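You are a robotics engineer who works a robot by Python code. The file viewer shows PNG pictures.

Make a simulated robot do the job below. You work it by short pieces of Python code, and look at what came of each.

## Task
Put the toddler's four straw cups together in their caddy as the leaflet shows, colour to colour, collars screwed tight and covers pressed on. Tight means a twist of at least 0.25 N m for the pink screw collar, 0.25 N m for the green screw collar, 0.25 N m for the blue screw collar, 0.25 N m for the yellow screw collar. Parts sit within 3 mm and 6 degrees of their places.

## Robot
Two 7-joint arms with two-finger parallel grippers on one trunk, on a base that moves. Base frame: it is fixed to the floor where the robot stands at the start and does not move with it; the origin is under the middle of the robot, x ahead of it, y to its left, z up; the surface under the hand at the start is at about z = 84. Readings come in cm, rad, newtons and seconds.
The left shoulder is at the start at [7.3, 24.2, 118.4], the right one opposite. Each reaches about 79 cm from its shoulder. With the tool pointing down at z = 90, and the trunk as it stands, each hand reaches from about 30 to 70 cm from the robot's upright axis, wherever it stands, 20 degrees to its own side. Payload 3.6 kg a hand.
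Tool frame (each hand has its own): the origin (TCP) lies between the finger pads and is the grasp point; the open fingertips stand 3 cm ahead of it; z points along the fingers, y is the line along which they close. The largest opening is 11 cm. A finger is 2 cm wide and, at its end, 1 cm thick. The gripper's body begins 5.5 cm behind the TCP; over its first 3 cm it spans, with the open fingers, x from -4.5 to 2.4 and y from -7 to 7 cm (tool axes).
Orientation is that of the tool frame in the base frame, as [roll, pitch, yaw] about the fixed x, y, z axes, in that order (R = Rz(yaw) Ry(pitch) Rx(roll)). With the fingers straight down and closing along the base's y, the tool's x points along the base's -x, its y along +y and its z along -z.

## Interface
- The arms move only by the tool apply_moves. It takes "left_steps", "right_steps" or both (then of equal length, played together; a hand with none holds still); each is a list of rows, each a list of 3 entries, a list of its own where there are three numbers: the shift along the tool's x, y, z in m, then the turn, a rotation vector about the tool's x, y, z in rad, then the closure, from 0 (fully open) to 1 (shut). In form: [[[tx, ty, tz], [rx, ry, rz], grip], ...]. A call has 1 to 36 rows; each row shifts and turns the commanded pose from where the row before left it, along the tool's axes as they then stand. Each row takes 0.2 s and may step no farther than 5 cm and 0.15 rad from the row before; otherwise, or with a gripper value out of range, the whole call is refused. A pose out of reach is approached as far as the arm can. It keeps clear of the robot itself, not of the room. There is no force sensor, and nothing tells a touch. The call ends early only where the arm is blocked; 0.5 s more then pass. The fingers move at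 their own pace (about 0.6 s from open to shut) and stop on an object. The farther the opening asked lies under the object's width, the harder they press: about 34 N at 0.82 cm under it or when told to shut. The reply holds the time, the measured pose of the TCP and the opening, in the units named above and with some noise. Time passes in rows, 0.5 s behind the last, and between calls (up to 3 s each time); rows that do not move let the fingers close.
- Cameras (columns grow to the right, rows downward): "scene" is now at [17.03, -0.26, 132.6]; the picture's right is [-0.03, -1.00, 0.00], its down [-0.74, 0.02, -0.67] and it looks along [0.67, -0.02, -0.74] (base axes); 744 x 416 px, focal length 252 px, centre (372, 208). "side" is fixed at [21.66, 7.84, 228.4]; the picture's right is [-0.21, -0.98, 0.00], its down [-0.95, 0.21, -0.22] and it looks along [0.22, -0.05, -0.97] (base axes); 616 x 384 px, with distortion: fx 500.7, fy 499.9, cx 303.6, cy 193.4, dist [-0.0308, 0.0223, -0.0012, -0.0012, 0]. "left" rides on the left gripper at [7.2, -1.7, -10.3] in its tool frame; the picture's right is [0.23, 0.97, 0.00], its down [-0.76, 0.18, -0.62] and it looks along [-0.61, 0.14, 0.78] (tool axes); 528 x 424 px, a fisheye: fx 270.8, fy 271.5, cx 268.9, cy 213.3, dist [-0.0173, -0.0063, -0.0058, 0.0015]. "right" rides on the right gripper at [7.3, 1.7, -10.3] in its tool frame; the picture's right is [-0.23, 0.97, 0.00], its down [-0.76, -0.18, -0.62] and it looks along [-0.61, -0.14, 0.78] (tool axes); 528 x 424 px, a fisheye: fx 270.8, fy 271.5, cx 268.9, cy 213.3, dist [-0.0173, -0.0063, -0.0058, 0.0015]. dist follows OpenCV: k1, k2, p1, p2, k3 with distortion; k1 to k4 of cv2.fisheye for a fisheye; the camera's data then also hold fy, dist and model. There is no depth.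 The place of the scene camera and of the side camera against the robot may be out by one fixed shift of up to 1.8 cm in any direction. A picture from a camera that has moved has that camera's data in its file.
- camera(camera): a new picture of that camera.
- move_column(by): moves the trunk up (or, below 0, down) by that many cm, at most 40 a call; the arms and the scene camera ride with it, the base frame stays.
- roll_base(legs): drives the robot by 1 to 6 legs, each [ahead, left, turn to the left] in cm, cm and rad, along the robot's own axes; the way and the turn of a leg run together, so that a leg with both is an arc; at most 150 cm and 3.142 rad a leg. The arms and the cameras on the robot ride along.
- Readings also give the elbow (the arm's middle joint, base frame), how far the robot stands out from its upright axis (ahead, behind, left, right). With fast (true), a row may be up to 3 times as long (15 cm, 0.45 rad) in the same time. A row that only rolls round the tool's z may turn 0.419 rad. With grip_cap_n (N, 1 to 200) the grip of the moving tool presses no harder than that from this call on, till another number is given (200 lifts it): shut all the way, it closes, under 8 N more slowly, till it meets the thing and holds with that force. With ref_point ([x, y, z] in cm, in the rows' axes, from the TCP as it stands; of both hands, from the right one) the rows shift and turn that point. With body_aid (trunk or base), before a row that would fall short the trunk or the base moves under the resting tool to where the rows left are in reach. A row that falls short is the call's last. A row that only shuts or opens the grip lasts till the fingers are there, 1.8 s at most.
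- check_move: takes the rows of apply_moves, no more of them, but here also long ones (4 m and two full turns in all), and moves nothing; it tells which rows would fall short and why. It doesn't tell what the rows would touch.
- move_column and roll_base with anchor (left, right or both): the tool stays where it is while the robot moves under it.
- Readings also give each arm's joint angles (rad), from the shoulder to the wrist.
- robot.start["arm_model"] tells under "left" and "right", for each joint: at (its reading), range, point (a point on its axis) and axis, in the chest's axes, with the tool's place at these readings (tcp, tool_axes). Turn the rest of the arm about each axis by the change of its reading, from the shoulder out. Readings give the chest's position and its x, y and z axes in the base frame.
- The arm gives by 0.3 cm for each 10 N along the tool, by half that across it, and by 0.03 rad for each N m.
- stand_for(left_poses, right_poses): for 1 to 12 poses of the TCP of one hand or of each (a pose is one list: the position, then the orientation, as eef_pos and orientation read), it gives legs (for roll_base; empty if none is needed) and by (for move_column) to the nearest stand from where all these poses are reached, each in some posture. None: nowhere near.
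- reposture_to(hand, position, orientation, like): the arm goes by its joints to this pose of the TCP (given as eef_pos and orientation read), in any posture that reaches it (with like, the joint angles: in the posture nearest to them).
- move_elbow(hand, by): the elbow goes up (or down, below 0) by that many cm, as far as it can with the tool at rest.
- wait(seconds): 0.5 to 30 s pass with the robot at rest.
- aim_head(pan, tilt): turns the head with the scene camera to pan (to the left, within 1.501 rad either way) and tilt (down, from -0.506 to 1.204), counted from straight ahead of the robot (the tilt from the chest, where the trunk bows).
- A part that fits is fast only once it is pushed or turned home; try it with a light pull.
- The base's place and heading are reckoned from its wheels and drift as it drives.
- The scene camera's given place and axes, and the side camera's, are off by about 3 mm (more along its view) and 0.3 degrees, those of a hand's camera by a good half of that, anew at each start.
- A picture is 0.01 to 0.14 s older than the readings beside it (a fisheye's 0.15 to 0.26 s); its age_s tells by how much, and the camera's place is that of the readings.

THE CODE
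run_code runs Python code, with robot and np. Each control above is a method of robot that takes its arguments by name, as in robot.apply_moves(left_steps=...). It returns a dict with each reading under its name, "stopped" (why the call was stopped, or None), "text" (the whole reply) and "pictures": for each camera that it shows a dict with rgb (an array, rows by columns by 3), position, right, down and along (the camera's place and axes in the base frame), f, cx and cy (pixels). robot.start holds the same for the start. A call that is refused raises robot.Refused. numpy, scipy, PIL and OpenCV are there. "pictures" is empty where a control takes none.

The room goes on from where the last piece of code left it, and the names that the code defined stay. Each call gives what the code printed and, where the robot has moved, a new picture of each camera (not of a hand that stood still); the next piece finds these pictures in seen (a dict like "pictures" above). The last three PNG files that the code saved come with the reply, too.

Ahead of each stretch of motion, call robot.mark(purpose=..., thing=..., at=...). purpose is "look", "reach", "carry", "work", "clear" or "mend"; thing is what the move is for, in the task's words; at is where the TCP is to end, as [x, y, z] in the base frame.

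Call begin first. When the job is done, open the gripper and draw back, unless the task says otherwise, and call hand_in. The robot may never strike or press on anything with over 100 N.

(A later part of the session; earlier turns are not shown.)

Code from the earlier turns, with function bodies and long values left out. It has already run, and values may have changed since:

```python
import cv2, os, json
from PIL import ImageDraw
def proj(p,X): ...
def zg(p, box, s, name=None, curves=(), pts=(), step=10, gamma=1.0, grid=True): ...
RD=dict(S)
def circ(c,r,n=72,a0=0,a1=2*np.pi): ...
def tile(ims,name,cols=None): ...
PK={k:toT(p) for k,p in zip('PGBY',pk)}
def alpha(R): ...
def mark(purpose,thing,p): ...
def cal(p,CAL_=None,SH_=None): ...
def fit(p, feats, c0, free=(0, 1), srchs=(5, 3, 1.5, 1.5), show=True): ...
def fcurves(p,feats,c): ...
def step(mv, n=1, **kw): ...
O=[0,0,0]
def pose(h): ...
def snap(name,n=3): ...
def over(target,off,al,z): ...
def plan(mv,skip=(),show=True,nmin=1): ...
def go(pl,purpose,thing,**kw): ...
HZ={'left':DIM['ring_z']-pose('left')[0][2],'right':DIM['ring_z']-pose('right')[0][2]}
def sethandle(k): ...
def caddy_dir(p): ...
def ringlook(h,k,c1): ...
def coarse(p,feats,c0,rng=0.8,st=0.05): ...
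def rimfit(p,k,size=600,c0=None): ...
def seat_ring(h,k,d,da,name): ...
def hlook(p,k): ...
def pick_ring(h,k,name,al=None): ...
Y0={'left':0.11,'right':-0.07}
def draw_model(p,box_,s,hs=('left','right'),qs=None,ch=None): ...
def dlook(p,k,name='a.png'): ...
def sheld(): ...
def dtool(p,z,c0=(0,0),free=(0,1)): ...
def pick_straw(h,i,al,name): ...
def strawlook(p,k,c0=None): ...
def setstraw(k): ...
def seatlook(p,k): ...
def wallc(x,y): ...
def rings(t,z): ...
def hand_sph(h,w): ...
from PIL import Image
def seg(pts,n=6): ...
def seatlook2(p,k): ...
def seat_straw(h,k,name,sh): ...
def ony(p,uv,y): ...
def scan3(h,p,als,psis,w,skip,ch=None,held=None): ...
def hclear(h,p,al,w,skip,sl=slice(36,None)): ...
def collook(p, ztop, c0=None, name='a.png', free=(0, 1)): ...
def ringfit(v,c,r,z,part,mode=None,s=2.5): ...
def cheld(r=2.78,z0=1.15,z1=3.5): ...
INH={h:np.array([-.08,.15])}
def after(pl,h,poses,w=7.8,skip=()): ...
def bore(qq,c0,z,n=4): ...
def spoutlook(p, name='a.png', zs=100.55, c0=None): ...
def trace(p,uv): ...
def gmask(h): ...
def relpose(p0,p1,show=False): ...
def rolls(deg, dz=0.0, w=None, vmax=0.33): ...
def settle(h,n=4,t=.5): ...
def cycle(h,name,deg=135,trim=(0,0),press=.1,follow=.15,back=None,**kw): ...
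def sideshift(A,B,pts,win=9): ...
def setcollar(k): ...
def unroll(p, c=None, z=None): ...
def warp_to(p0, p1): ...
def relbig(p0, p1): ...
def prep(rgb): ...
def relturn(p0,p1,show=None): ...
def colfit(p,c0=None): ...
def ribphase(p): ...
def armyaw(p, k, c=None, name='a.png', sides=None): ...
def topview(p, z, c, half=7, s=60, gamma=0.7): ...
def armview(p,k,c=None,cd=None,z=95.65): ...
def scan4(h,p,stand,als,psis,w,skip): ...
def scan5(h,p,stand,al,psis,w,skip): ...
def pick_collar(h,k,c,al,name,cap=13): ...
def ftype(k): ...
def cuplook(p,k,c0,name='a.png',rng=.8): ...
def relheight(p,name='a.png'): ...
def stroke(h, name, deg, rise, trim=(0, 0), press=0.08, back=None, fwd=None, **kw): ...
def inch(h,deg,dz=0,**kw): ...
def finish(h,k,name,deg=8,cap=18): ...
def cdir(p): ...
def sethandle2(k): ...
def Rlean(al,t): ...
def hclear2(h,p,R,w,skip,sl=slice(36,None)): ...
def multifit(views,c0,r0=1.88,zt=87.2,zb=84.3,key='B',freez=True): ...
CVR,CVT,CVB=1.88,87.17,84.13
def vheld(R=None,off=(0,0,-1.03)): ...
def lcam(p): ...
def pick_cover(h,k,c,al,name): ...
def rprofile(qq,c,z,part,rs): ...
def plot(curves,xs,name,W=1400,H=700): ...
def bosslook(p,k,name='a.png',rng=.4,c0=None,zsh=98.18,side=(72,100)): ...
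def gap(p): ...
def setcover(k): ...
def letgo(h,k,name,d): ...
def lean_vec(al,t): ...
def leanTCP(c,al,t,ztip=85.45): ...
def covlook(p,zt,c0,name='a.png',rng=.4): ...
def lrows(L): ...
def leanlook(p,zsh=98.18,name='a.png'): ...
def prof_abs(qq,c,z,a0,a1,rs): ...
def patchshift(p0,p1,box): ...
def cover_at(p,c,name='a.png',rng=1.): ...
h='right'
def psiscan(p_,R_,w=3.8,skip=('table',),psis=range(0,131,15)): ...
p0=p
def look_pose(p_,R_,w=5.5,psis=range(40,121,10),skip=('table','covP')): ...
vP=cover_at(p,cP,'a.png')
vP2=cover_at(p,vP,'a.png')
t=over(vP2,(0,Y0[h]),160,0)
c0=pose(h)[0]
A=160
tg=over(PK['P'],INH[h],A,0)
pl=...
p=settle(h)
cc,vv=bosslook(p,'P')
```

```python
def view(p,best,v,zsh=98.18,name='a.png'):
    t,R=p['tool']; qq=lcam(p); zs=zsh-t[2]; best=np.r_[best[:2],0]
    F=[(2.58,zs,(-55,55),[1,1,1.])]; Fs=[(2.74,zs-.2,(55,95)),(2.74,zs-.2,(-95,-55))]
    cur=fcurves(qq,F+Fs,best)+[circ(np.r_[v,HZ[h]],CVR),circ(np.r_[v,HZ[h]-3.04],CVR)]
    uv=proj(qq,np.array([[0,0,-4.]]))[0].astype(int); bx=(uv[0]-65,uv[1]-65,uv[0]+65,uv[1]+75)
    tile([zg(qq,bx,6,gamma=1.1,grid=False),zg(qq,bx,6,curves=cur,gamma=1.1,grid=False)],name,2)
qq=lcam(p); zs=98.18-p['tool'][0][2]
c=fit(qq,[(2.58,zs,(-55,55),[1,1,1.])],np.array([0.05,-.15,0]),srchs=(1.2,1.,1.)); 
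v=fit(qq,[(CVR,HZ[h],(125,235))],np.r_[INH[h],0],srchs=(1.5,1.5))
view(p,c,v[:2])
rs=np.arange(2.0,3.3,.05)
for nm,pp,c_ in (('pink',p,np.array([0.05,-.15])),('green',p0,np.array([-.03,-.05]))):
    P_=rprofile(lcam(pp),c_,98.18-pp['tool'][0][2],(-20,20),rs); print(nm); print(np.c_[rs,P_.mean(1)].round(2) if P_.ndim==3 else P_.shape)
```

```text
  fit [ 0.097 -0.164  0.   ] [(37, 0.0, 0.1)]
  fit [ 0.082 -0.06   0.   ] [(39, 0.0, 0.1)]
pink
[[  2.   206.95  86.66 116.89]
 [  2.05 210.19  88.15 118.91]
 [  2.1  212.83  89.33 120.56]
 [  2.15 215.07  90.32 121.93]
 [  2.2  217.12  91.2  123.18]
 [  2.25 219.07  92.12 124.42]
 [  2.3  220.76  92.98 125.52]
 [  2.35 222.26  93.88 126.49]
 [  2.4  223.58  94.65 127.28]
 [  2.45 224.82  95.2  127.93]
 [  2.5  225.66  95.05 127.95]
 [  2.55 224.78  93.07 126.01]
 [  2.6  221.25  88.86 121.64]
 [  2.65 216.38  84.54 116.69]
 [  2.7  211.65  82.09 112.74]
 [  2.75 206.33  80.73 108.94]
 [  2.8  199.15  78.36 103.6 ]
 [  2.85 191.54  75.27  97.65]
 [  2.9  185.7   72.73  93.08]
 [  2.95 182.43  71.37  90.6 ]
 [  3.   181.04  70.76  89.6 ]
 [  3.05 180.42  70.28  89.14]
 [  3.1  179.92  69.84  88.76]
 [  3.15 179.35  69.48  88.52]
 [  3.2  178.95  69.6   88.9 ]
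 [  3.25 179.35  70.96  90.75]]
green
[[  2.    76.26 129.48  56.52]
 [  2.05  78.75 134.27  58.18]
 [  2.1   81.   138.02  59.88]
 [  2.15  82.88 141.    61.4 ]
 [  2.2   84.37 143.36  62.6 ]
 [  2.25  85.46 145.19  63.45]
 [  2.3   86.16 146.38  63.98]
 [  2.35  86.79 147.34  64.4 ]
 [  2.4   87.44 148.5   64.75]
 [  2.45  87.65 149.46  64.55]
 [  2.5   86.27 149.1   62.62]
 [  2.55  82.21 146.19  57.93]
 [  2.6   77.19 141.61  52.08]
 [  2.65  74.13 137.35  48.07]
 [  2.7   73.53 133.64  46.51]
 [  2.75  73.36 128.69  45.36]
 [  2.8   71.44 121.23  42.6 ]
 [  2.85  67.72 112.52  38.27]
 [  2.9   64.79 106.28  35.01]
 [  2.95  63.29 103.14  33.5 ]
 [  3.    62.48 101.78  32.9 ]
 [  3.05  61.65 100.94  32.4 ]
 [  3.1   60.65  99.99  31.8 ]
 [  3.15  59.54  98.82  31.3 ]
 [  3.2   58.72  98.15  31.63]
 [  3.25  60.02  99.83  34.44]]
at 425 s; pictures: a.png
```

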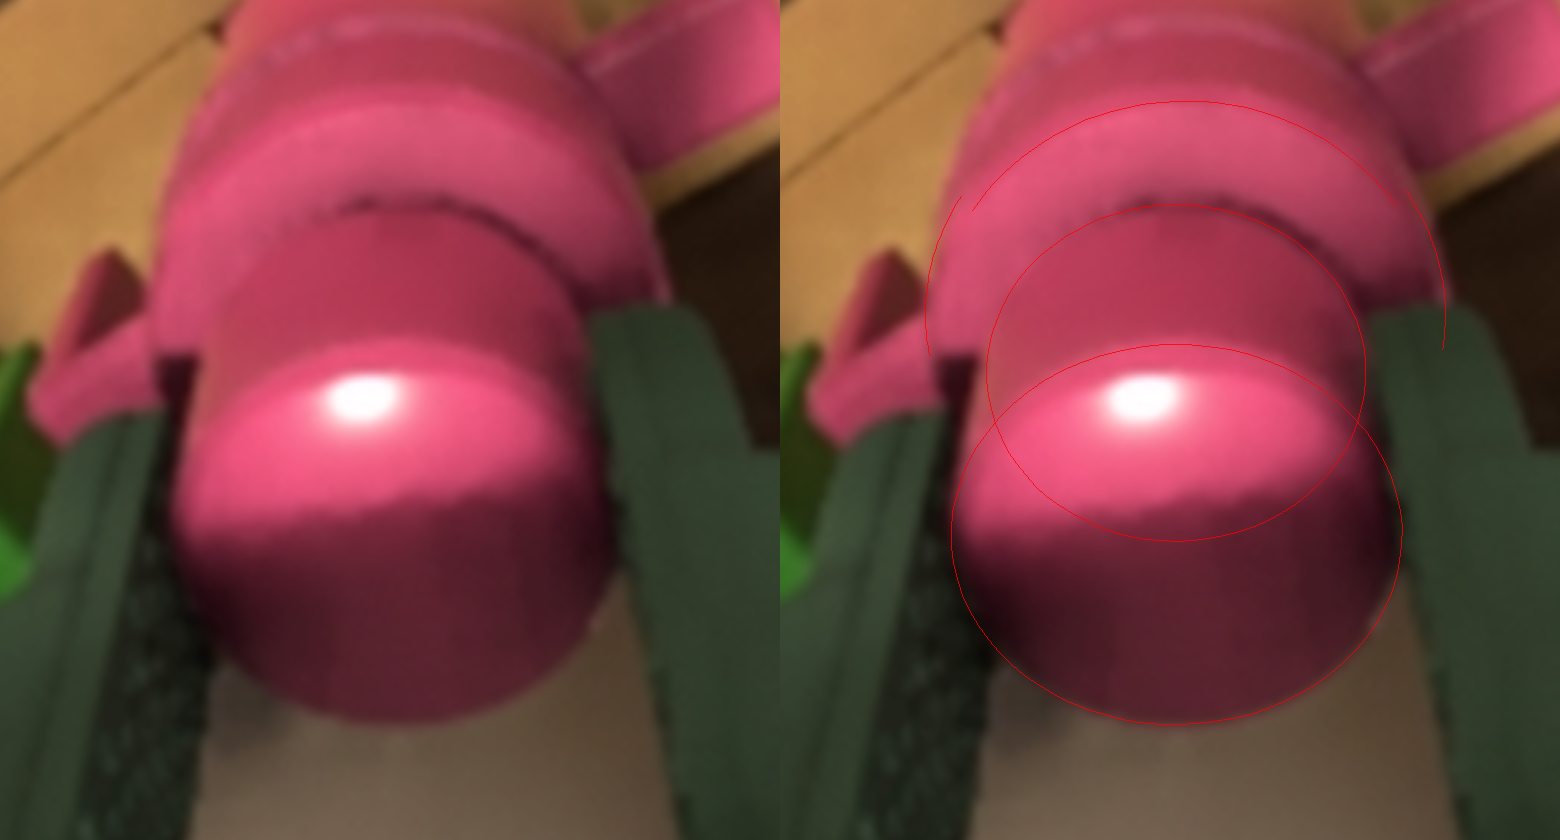

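```python
INH[h]=np.array([0.06,-0.06]); mark('work','pink cover',np.r_[PK['P'][:2],102.15]); p0P=p
d=np.array([-0.02,-0.11])
step({h:[([d[0],-d[1],.25],O,None),([0,0,.48],O,None),([0,0,.47],O,None)]})
p1=settle(h); print(p1['tool'][0]); gap(p1)
def look2(p,zsh=98.18):
    qq=lcam(p); zs=zsh-p['tool'][0][2]
    c=fit(qq,[(2.58,zs,(-55,55),[1,1,1.])],np.array([0.09,-.06,0]),srchs=(1.2,1.,1.)); v=fit(qq,[(CVR,HZ[h],(125,235))],np.r_[INH[h],0],srchs=(1.5,1.5)); view(p,c,v[:2],zsh); return c,v
look2(p1)
```

```text
right at [ 67.623  32.579 102.246] al 159.6 moved [ 0.048  0.203 -0.909] tilt [-0.2   0.06] w 3.69 q [1.703, 0.552, -2.114, 0.977, -1.623, 1.419, -2.154]
[ 67.632  32.58  102.238]
  fit [ 0.067 -0.052  0.   ] [(40, -0.2, 0.2), (40, -0.2, 0.2)]
  foot edge 1.86 shoulder edge 2.80
  fit [ 0.083 -0.055  0.   ] [(26, 0.0, 0.2)]
  fit [ 0.084 -0.061  0.   ] [(39, 0.0, 0.1)]
at 427 s; pictures: scene, right, side, a.png
```

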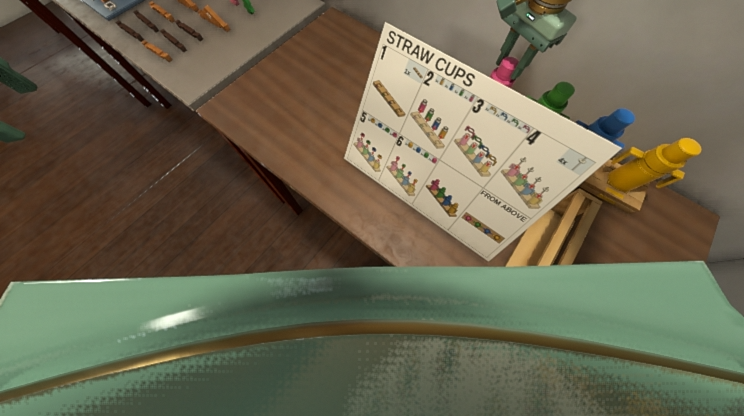

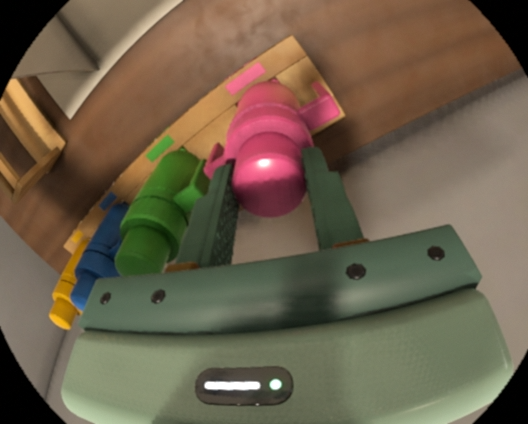

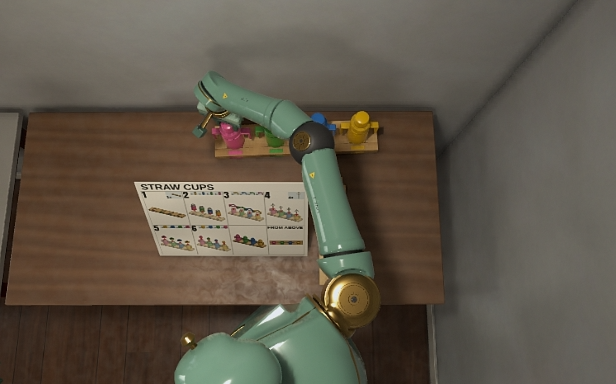

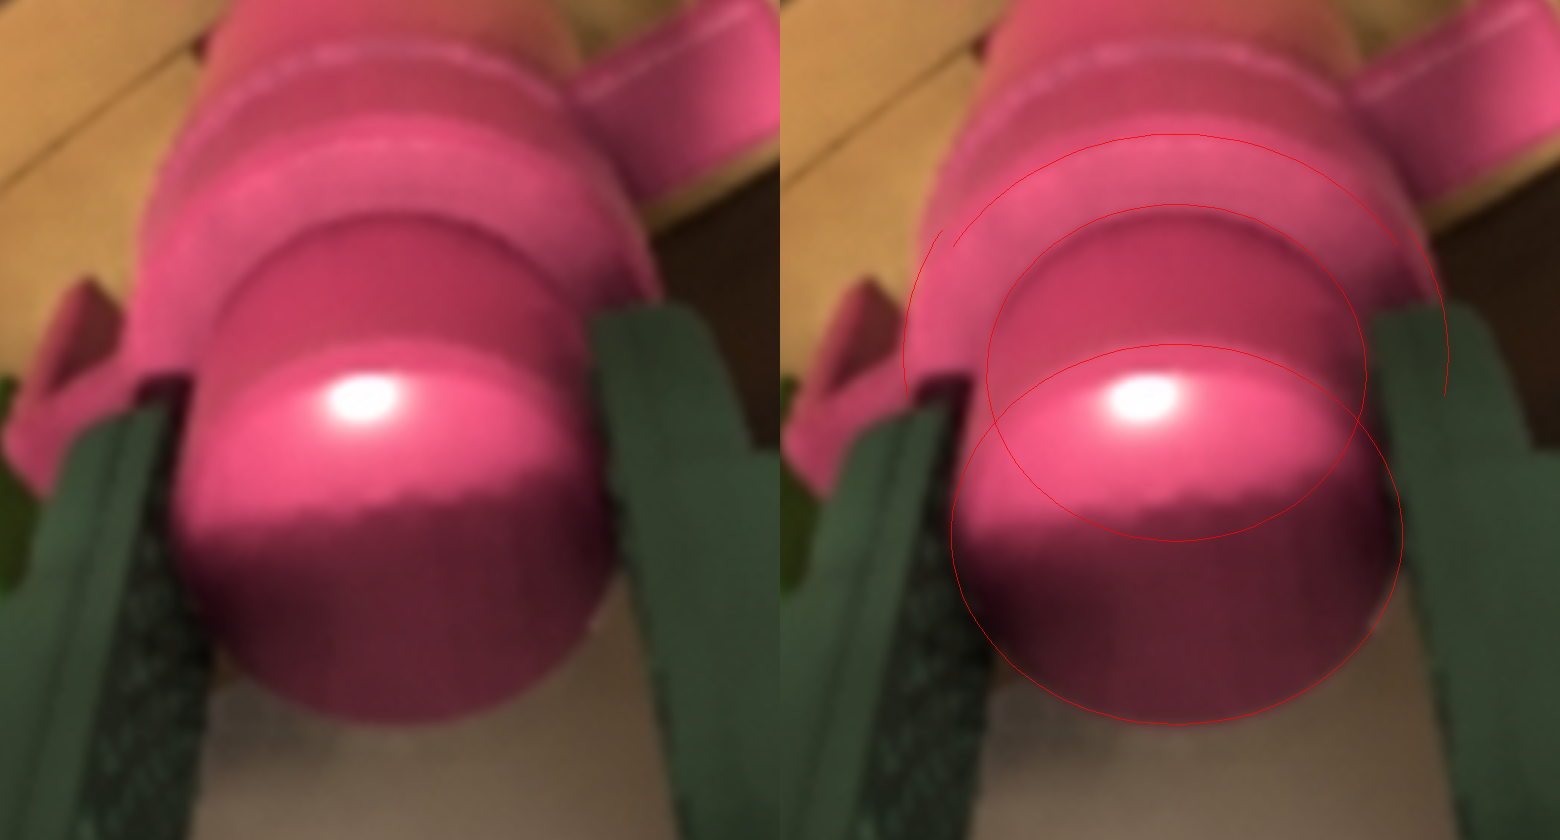

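```python
step({h:[([0,0,.24],O,None)]*2}); p2=snap(h,3); gap(p2)
step({h:[([0,0,-.4],O,None)]*3}); p3=settle(h); print(p3['tool'][0]); gap(p3); look2(p3,98.18+p3['tool'][0][2]-p1['tool'][0][2]); relturn(p1,p3)
```

```text
right at [ 67.675  32.559 102.272] al 159.6 moved [ 0.043 -0.02   0.034] tilt [-0.12  0.1 ] w 3.69 q [1.7, 0.55, -2.112, 0.967, -1.621, 1.419, -2.161]
  fit [ 0.067 -0.051  0.   ] [(40, -0.2, 0.2), (40, -0.2, 0.2)]
  foot edge 1.86 shoulder edge 2.80
right at [ 67.672  32.545 102.602] al 159.7 moved [-0.003 -0.014  0.33 ] tilt [-0.04  0.18] w 3.69 q [1.712, 0.56, -2.114, 0.988, -1.625, 1.422, -2.155]
[ 67.686  32.546 102.616]
  fit [ 0.068 -0.052  0.   ] [(40, -0.2, 0.2), (40, -0.2, 0.2)]
  foot edge 1.86 shoulder edge 2.80
  fit [ 0.08  -0.066  0.   ] [(26, -0.0, 0.1)]
  fit [ 0.084 -0.059  0.   ] [(39, 0.0, 0.1)]
  turned 0.05 +-0.02 shift [ 0.1  -0.09  0.31] n 76 res 0.08
at 429 s; pictures: scene, right, side, a.png
```

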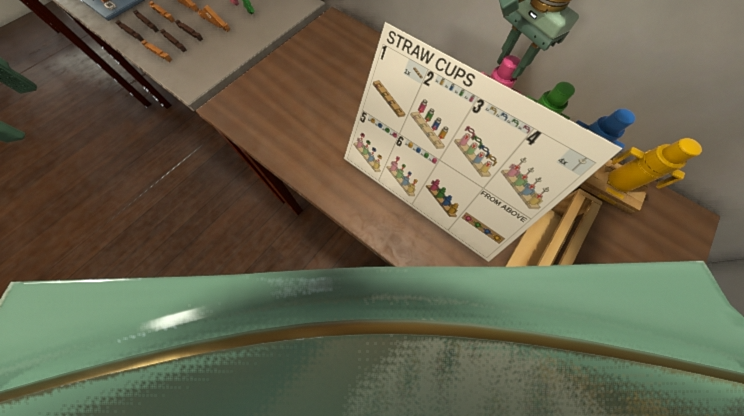

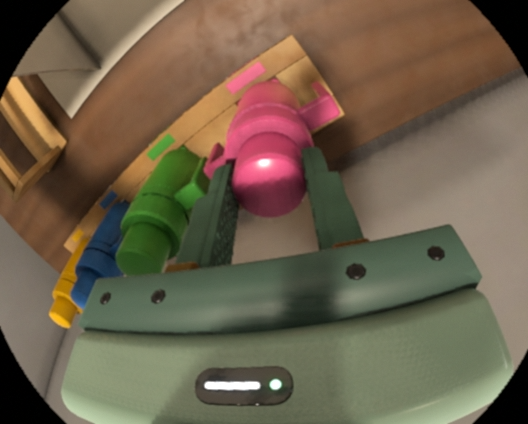

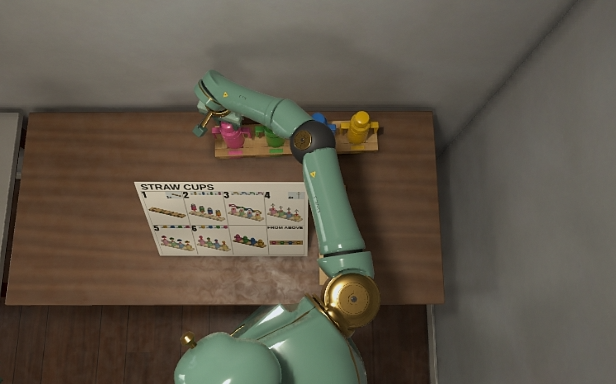

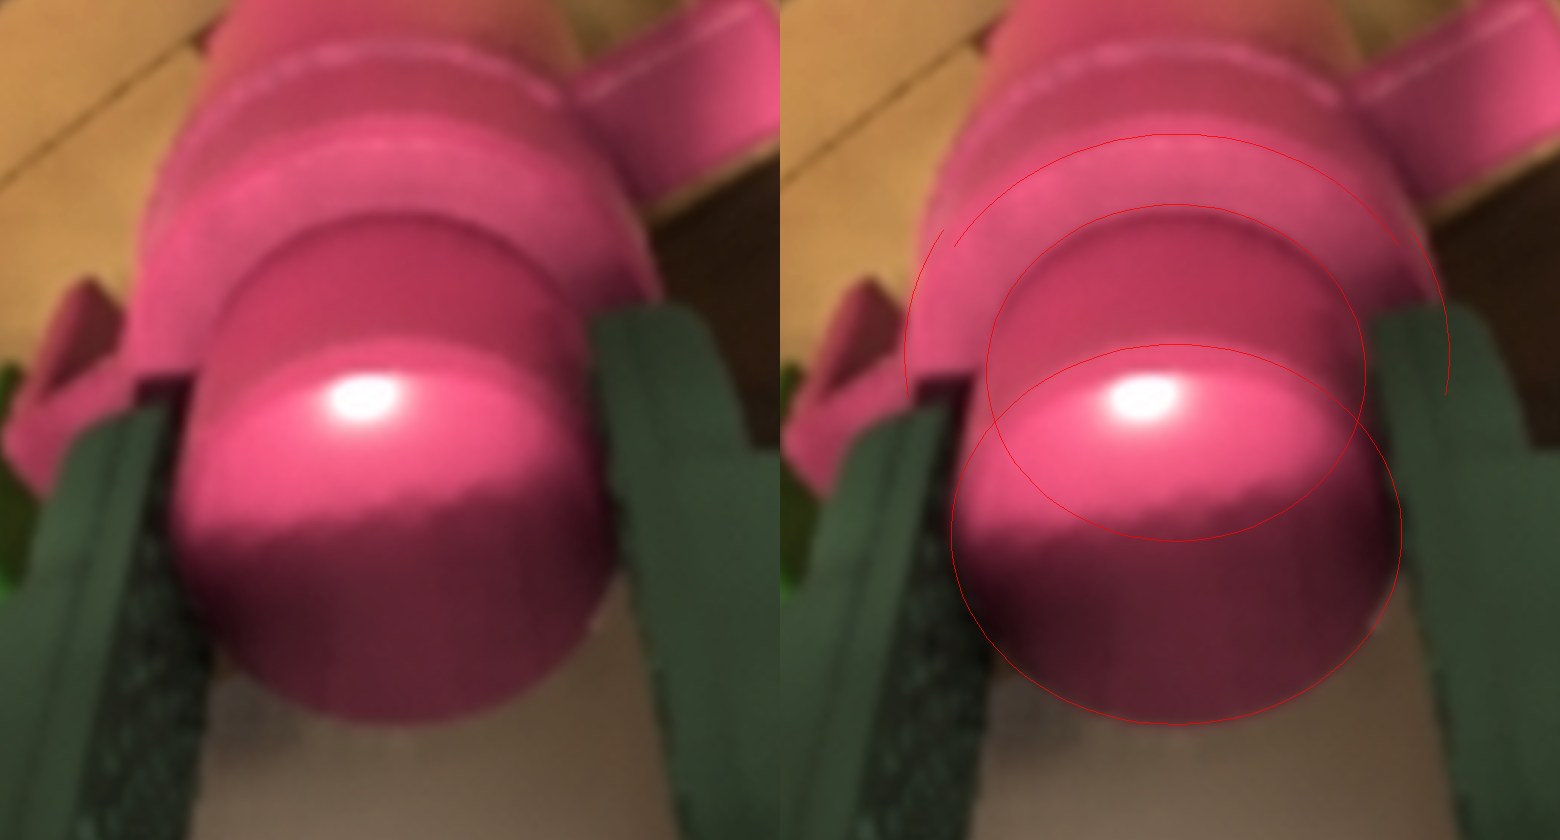

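```python
p4=letgo(h,'P','pink cover',(0,.48)); print(pose(h)[0])
c0=pose(h)[0]
pl=plan({h:dict(w=[([c0[0],c0[1],109.5],160,2.,.7),([57.5,15.5,120],172,0)],g=11,at=.45)},skip=('table',))
after(pl,h,seg([[57.5,15.5,120,172],[44,-8,120,150]]),11,('table',))
print([np.round(x[0],1).tolist()+[round(alpha(x[1]))] for x in pl[h]['poses']])
```

```text
right at [ 67.593  32.475 102.257] al 159.7 moved [-0.093 -0.071 -0.36 ] tilt [-0.03  0.08] w 3.69 q [1.705, 0.557, -2.112, 0.984, -1.627, 1.415, -2.152]
right at [ 67.719  32.372 102.157] al 159.7 moved [ 0.126 -0.103 -0.099] tilt [-0.12  0.04] w 5.46 q [1.703, 0.559, -2.114, 0.986, -1.627, 1.414, -2.15]
[ 67.719  32.372 102.157]
  right 11 rows (halves): upper:  | hand:  | finger: spoutP 0.7@2, neckP 0.8@1, hP 3.7@1
   q end [ 2.49  1.2  -2.32  1.92 -1.89  1.87 -2.3 ] margin j3 0.25 sw [62, 62, 64, 69, 76, 79, 79] miss 0.00
  arm to arm 39.1 | check: every row is in reach
  then [ 2.    2.2  -1.39  2.4  -2.62  2.83 -2.95] margin j6 0.03 sw 114 upper:  | hand:  | finger: 
[[67.7, 32.4, 102.9, 160], [67.7, 32.4, 104.3, 160], [67.7, 32.4, 106.4, 160], [67.5, 31.9, 109.3, 160], [65.8, 29.2, 111.5, 162], [64.0, 26.2, 113.4, 164], [62.1, 23.1, 115.3, 167], [60.3, 20.1, 117.2, 169], [58.9, 17.8, 118.6, 170], [58.0, 16.3, 119.5, 171], [57.5, 15.5, 120.0, 172]]
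at 430 s; pictures: scene, right, side
```

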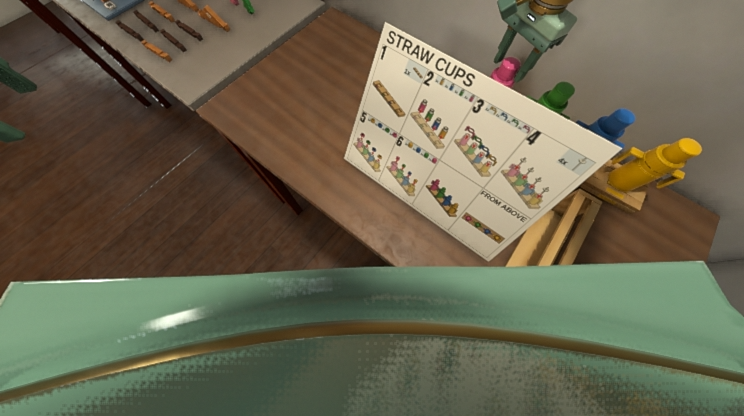

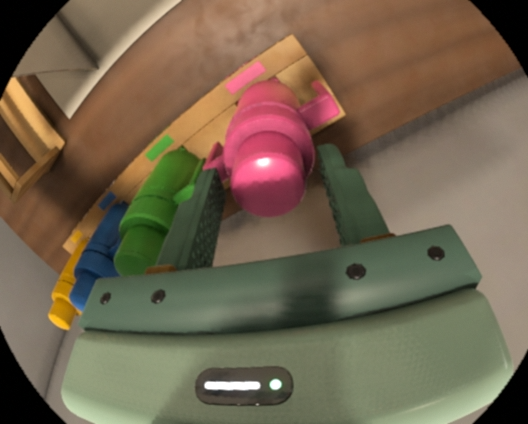

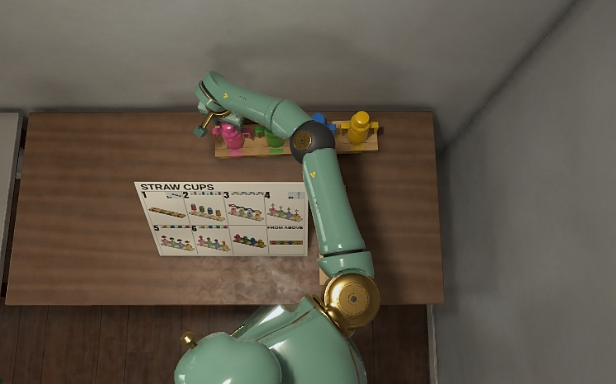

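```python
pl=plan({h:dict(w=[([c0[0],c0[1],109.5],160,2.,.7),([60,13,117],160,0)],g=11,at=.45)},skip=('table',))
after(pl,h,seg([[60,13,117,160],[48,-17,115,115]]),11,('table',))
go(pl,'clear','pink cover'); pf=settle(h,6)
Image.fromarray(pf['rgb']).resize((1320,1060),Image.LANCZOS).save('a.png')
```

```text
right 11 rows (halves): upper:  | hand:  | finger: spoutP 0.7@2, neckP 0.8@1, hP 3.7@1
   q end [ 2.44  1.27 -2.35  1.87 -1.94  1.83 -2.17] margin j3 0.22 sw [62, 62, 64, 69, 76, 80, 80] miss 0.00
  arm to arm 39.1 | check: every row is in reach
  then [ 2.09  2.33 -1.57  2.13 -2.84  2.72 -2.7 ] margin j5 0.02 sw 116 upper:  | hand:  | finger: 
right at [ 59.973  13.183 117.118] al 160.0 err [-0.027  0.183  0.118] [ 0.08 -0.19  0.02] w 11.01 q [2.32, 1.292, -2.201, 1.868, -1.998, 1.887, -2.183] sw 84
at 433 s; pictures: scene, right, side, a.png
```

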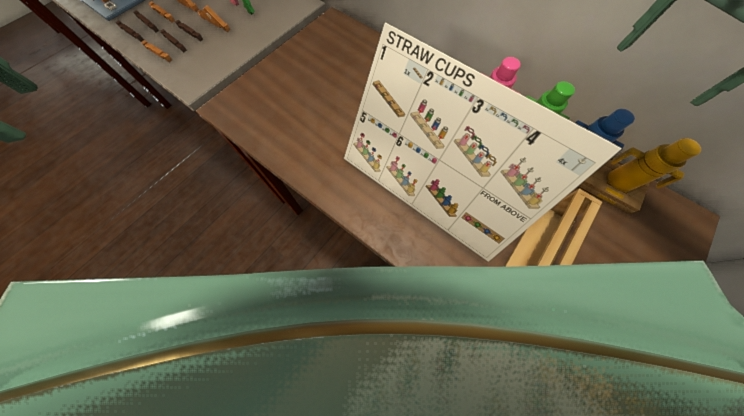

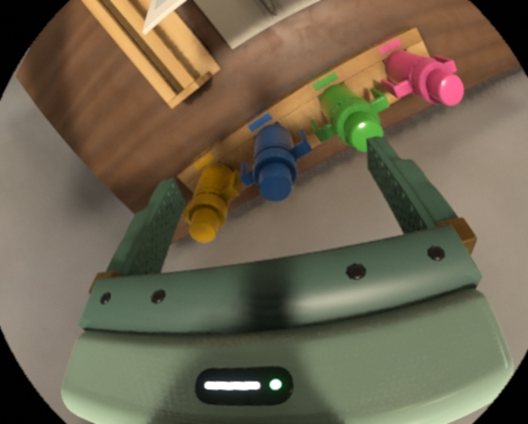

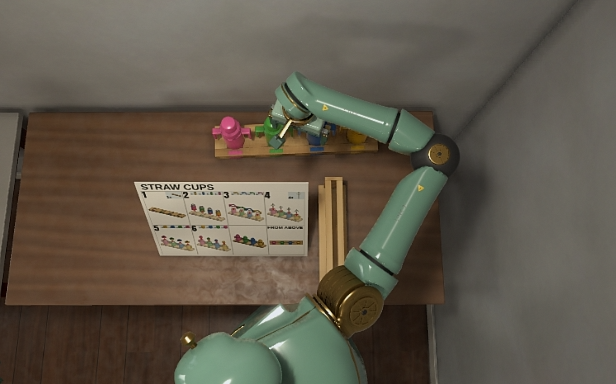

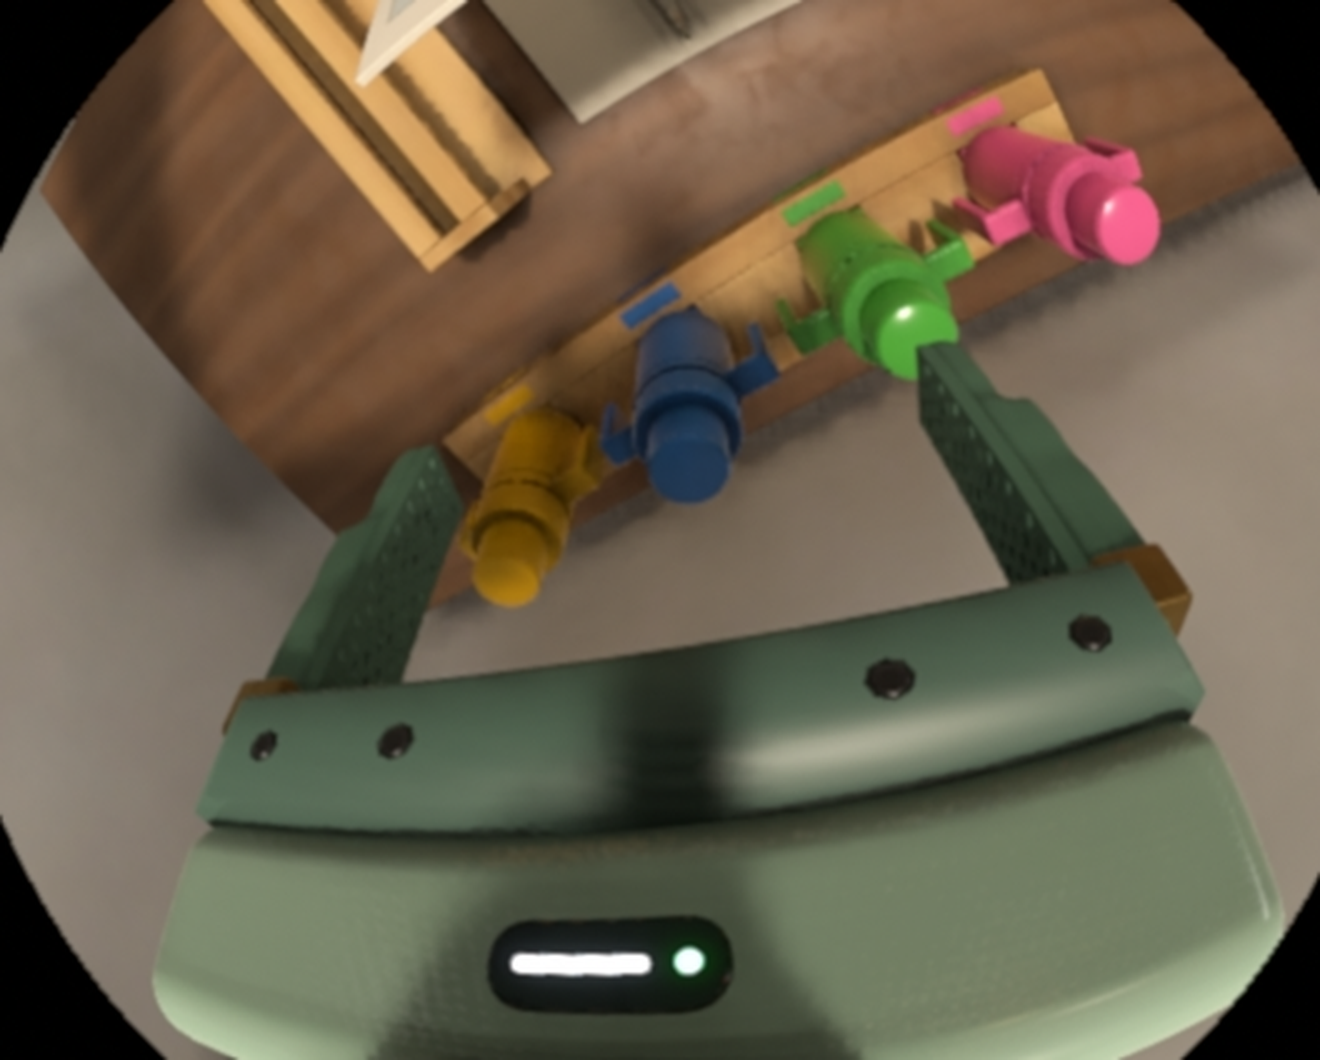

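```python
q=cal(pf); ims=[]
for k in 'PGBY':
    c=np.r_[PK[k][:2],0]; uv=proj(q,np.array([c+[0,0,95]]))[0].astype(int); bx=(max(0,uv[0]-50),max(0,uv[1]-50),max(0,uv[0]-50)+100,max(0,uv[1]-50)+100)
    ims.append(zg(q,bx,6,curves=[circ(c+[0,0,101.15],CVR),circ(c+[0,0,98.18],CVR),circ(c+[0,0,98.0],2.74),circ(c+[0,0,86.9],2.9)],gamma=.7,grid=False))
tile(ims,'a.png',2)
sc=snap('scene',8); Image.fromarray(sc['rgb'][10:270,335:715]).resize((1520,1040),Image.LANCZOS).save('b.png')
```

```text
at 433 s; pictures: a.png, b.png
```

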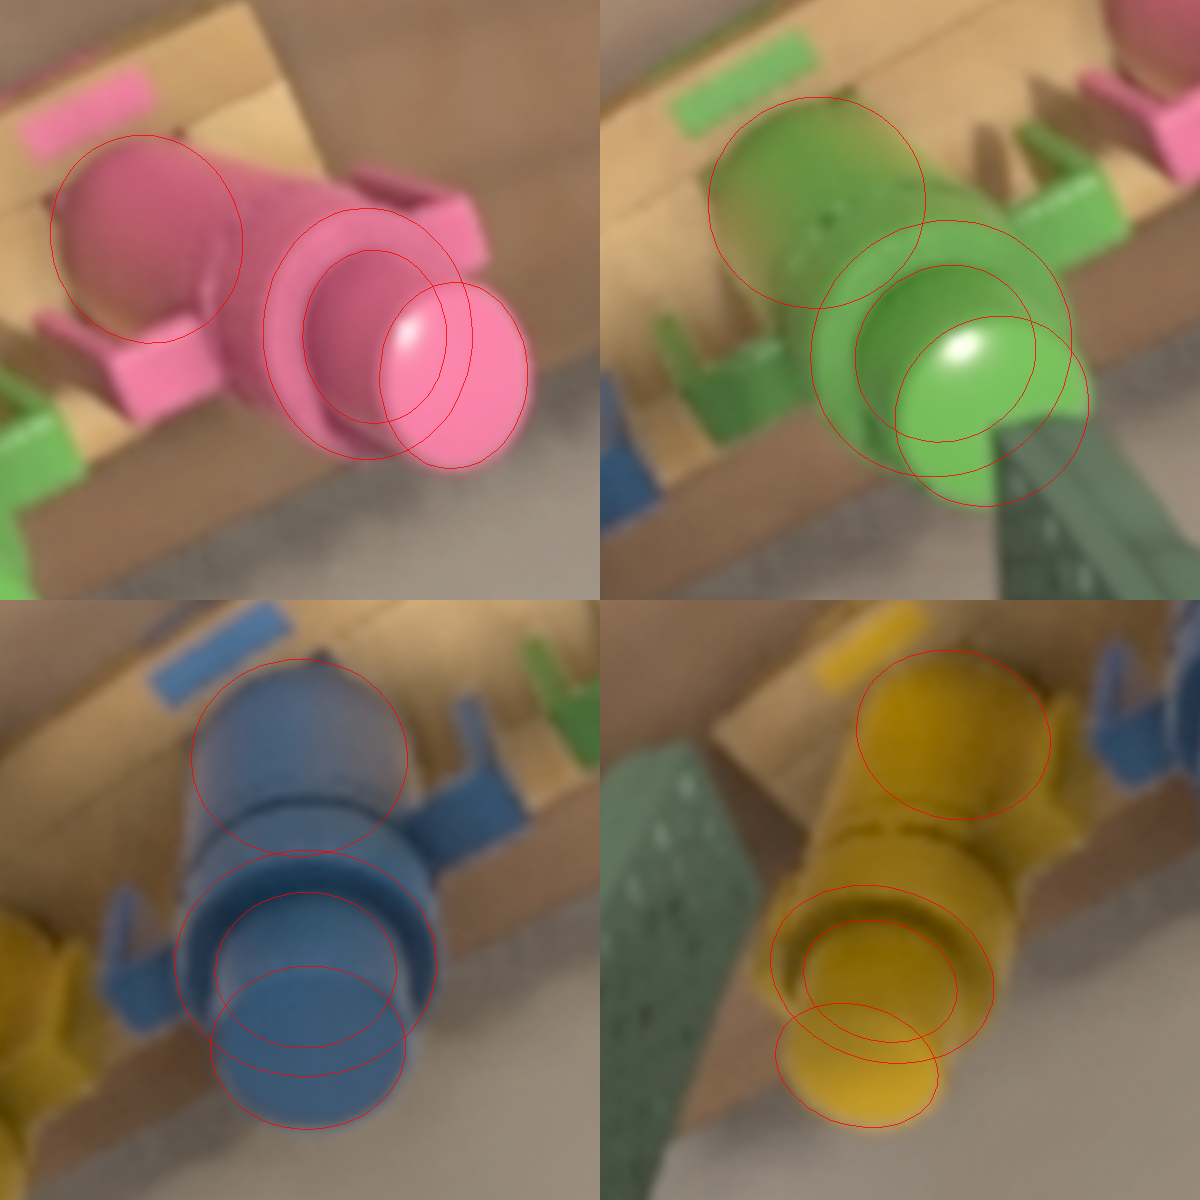

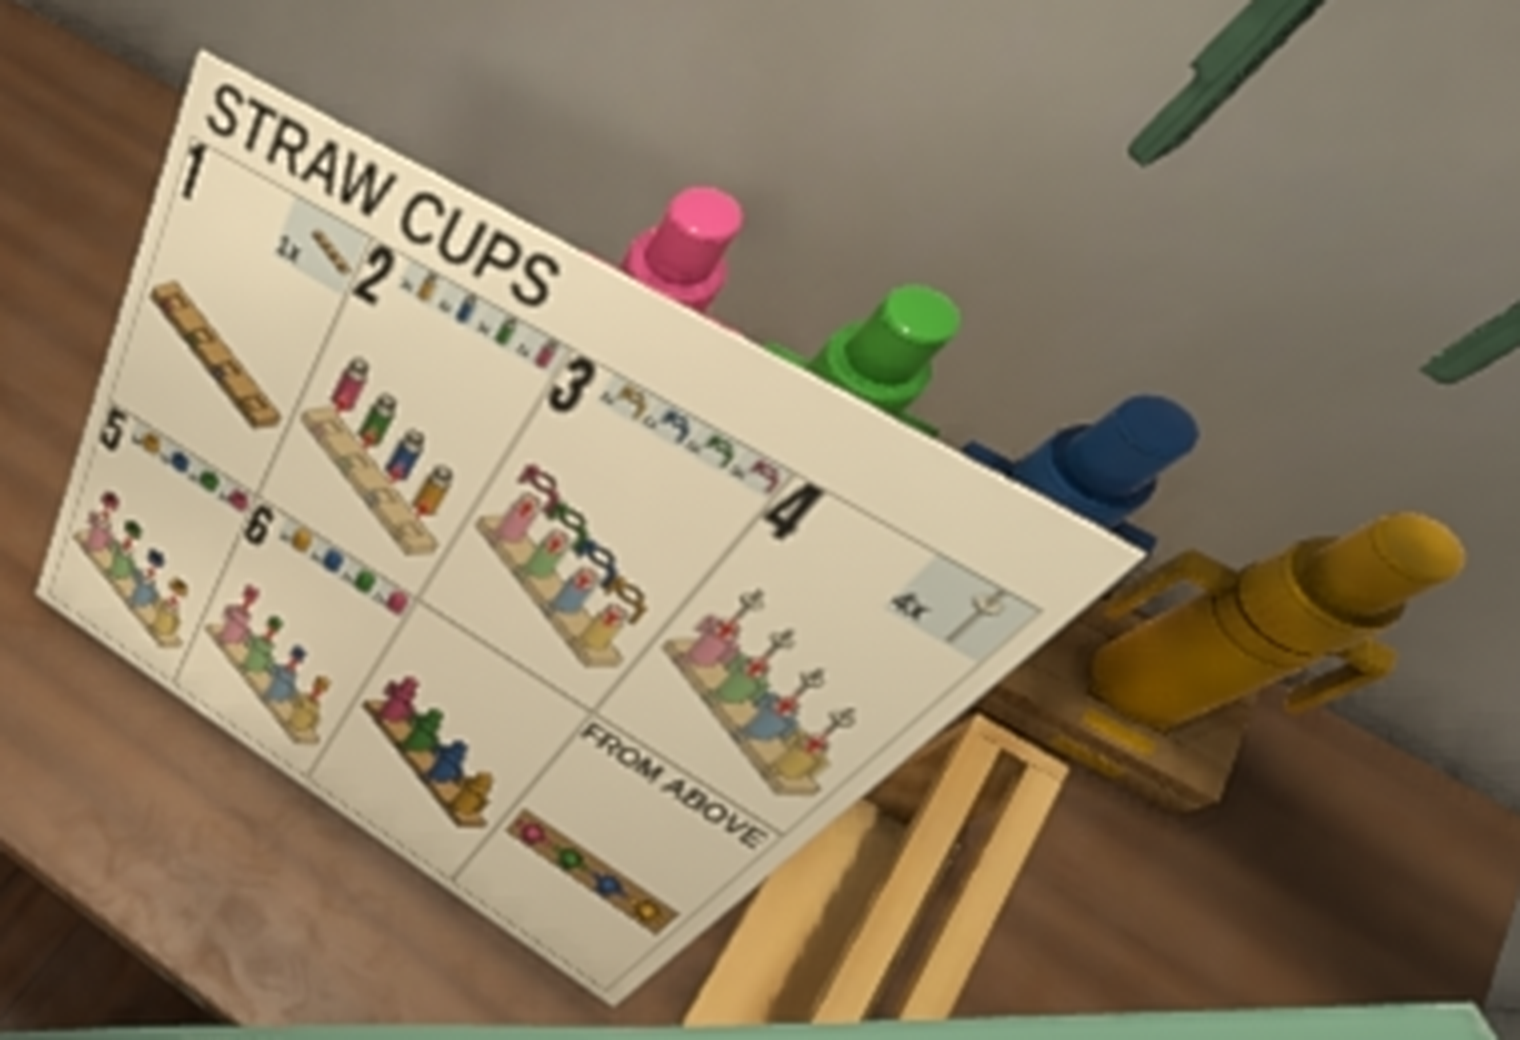

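```python
u=np.r_[PK['P'][:2]-PK['Y'][:2]]; u/=np.linalg.norm(u); n_=np.array([u[1],-u[0]]); mid=(PK['P'][:2]+PK['Y'][:2])/2
s=32; L=25; Wd=6
aa,bb=np.meshgrid(np.linspace(L,-L,2*L*s),np.linspace(Wd,-Wd,2*Wd*s))
def flat(q,z):
    X=np.c_[mid[0]+aa.ravel()*u[0]+bb.ravel()*n_[0],mid[1]+aa.ravel()*u[1]+bb.ravel()*n_[1],np.full(aa.size,z)]
    U=proj(q,X).reshape(*aa.shape,2).astype(np.float32); im=cv2.remap(q['rgb'],U[...,0],U[...,1],cv2.INTER_CUBIC); im=(255*(im/255.)**.7).astype(np.uint8)
    im=Image.fromarray(im); d=ImageDraw.Draw(im)
    for y in(-.9,.9): d.line([(0,(Wd+y)*s),(2*L*s,(Wd+y)*s)],fill=(0,255,255))
    for k in 'PGBY':
        a=(PK[k][:2]-mid)@u; d.ellipse([(L-a-2.87)*s,(Wd-2.87)*s,(L-a+2.87)*s,(Wd+2.87)*s],outline=(255,0,0))
    return np.array(im)
Image.fromarray(np.vstack([flat(q,95.65),flat(q,86.9)])).save('a.png')
print(pose('left')[0],RD['left_gripper_width'])
for tgt,al in (([52,-14,112],110),([50,-16,110],100),([46,-18,108],90)):
    pl=plan({h:dict(w=[(tgt,al,0)])},skip=('table',))
```

```text
[  1.426  74.372 117.953] 6.82
  right 10 rows (halves): upper:  | hand:  | finger: 
   q end [ 2.18  2.22 -1.77  2.07 -2.74  2.51 -2.37] margin j5 0.12 sw [84, 92, 106, 111, 112, 113] miss 0.00
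  arm to arm 39.1 | check: every row is in reach
  right 11 rows (halves): upper:  | hand:  | finger: 
   q end [ 2.16  2.33 -1.78  2.1  -2.75  2.46 -2.23] margin j5 0.11 sw [84, 92, 105, 110, 112, 113, 113] miss 0.00
  arm to arm 39.1 | check: every row is in reach
  right 12 rows (halves): upper:  | hand:  | finger: 
   q end [ 2.14  2.49 -1.77  2.17 -2.76  2.42 -2.12] margin j2 0.07 sw [84, 91, 104, 110, 112, 112, 112] miss 0.00
  arm to arm 39.1 | check: every row is in reach
at 433 s; pictures: scene, side, a.png
```

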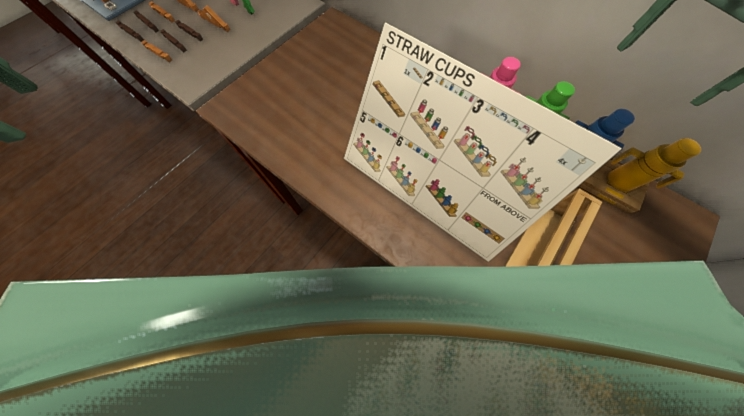

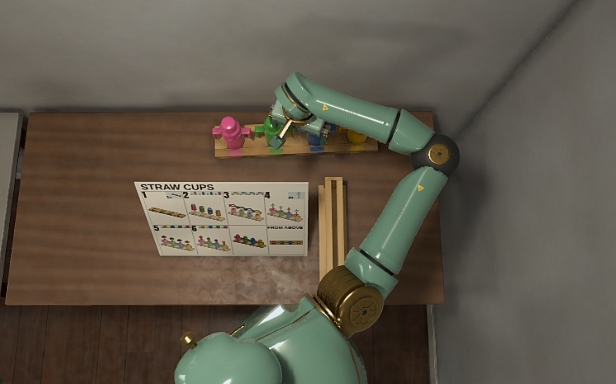

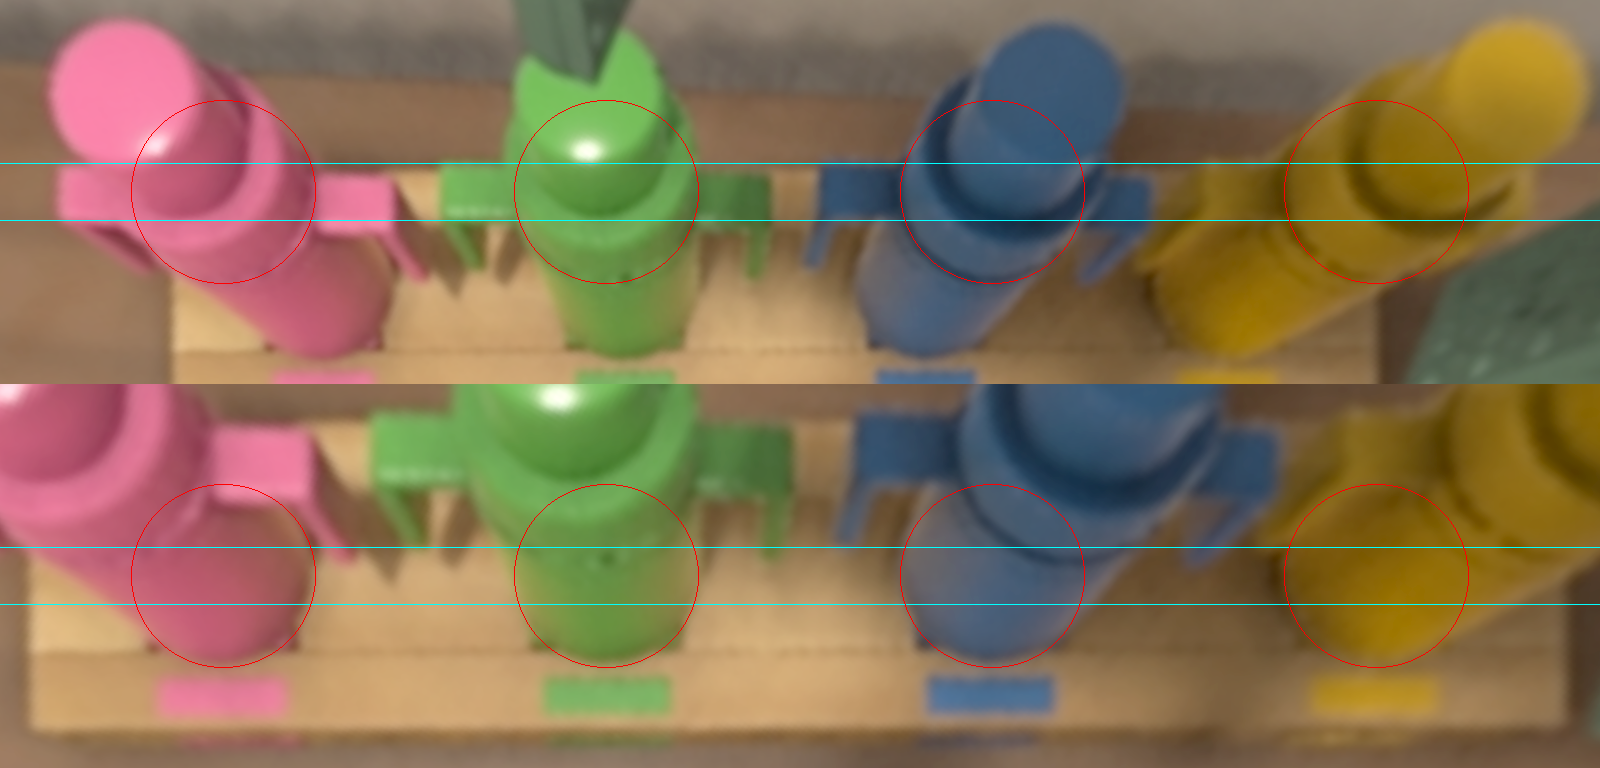

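Request:
hand_in()

```text
Handed in.
```

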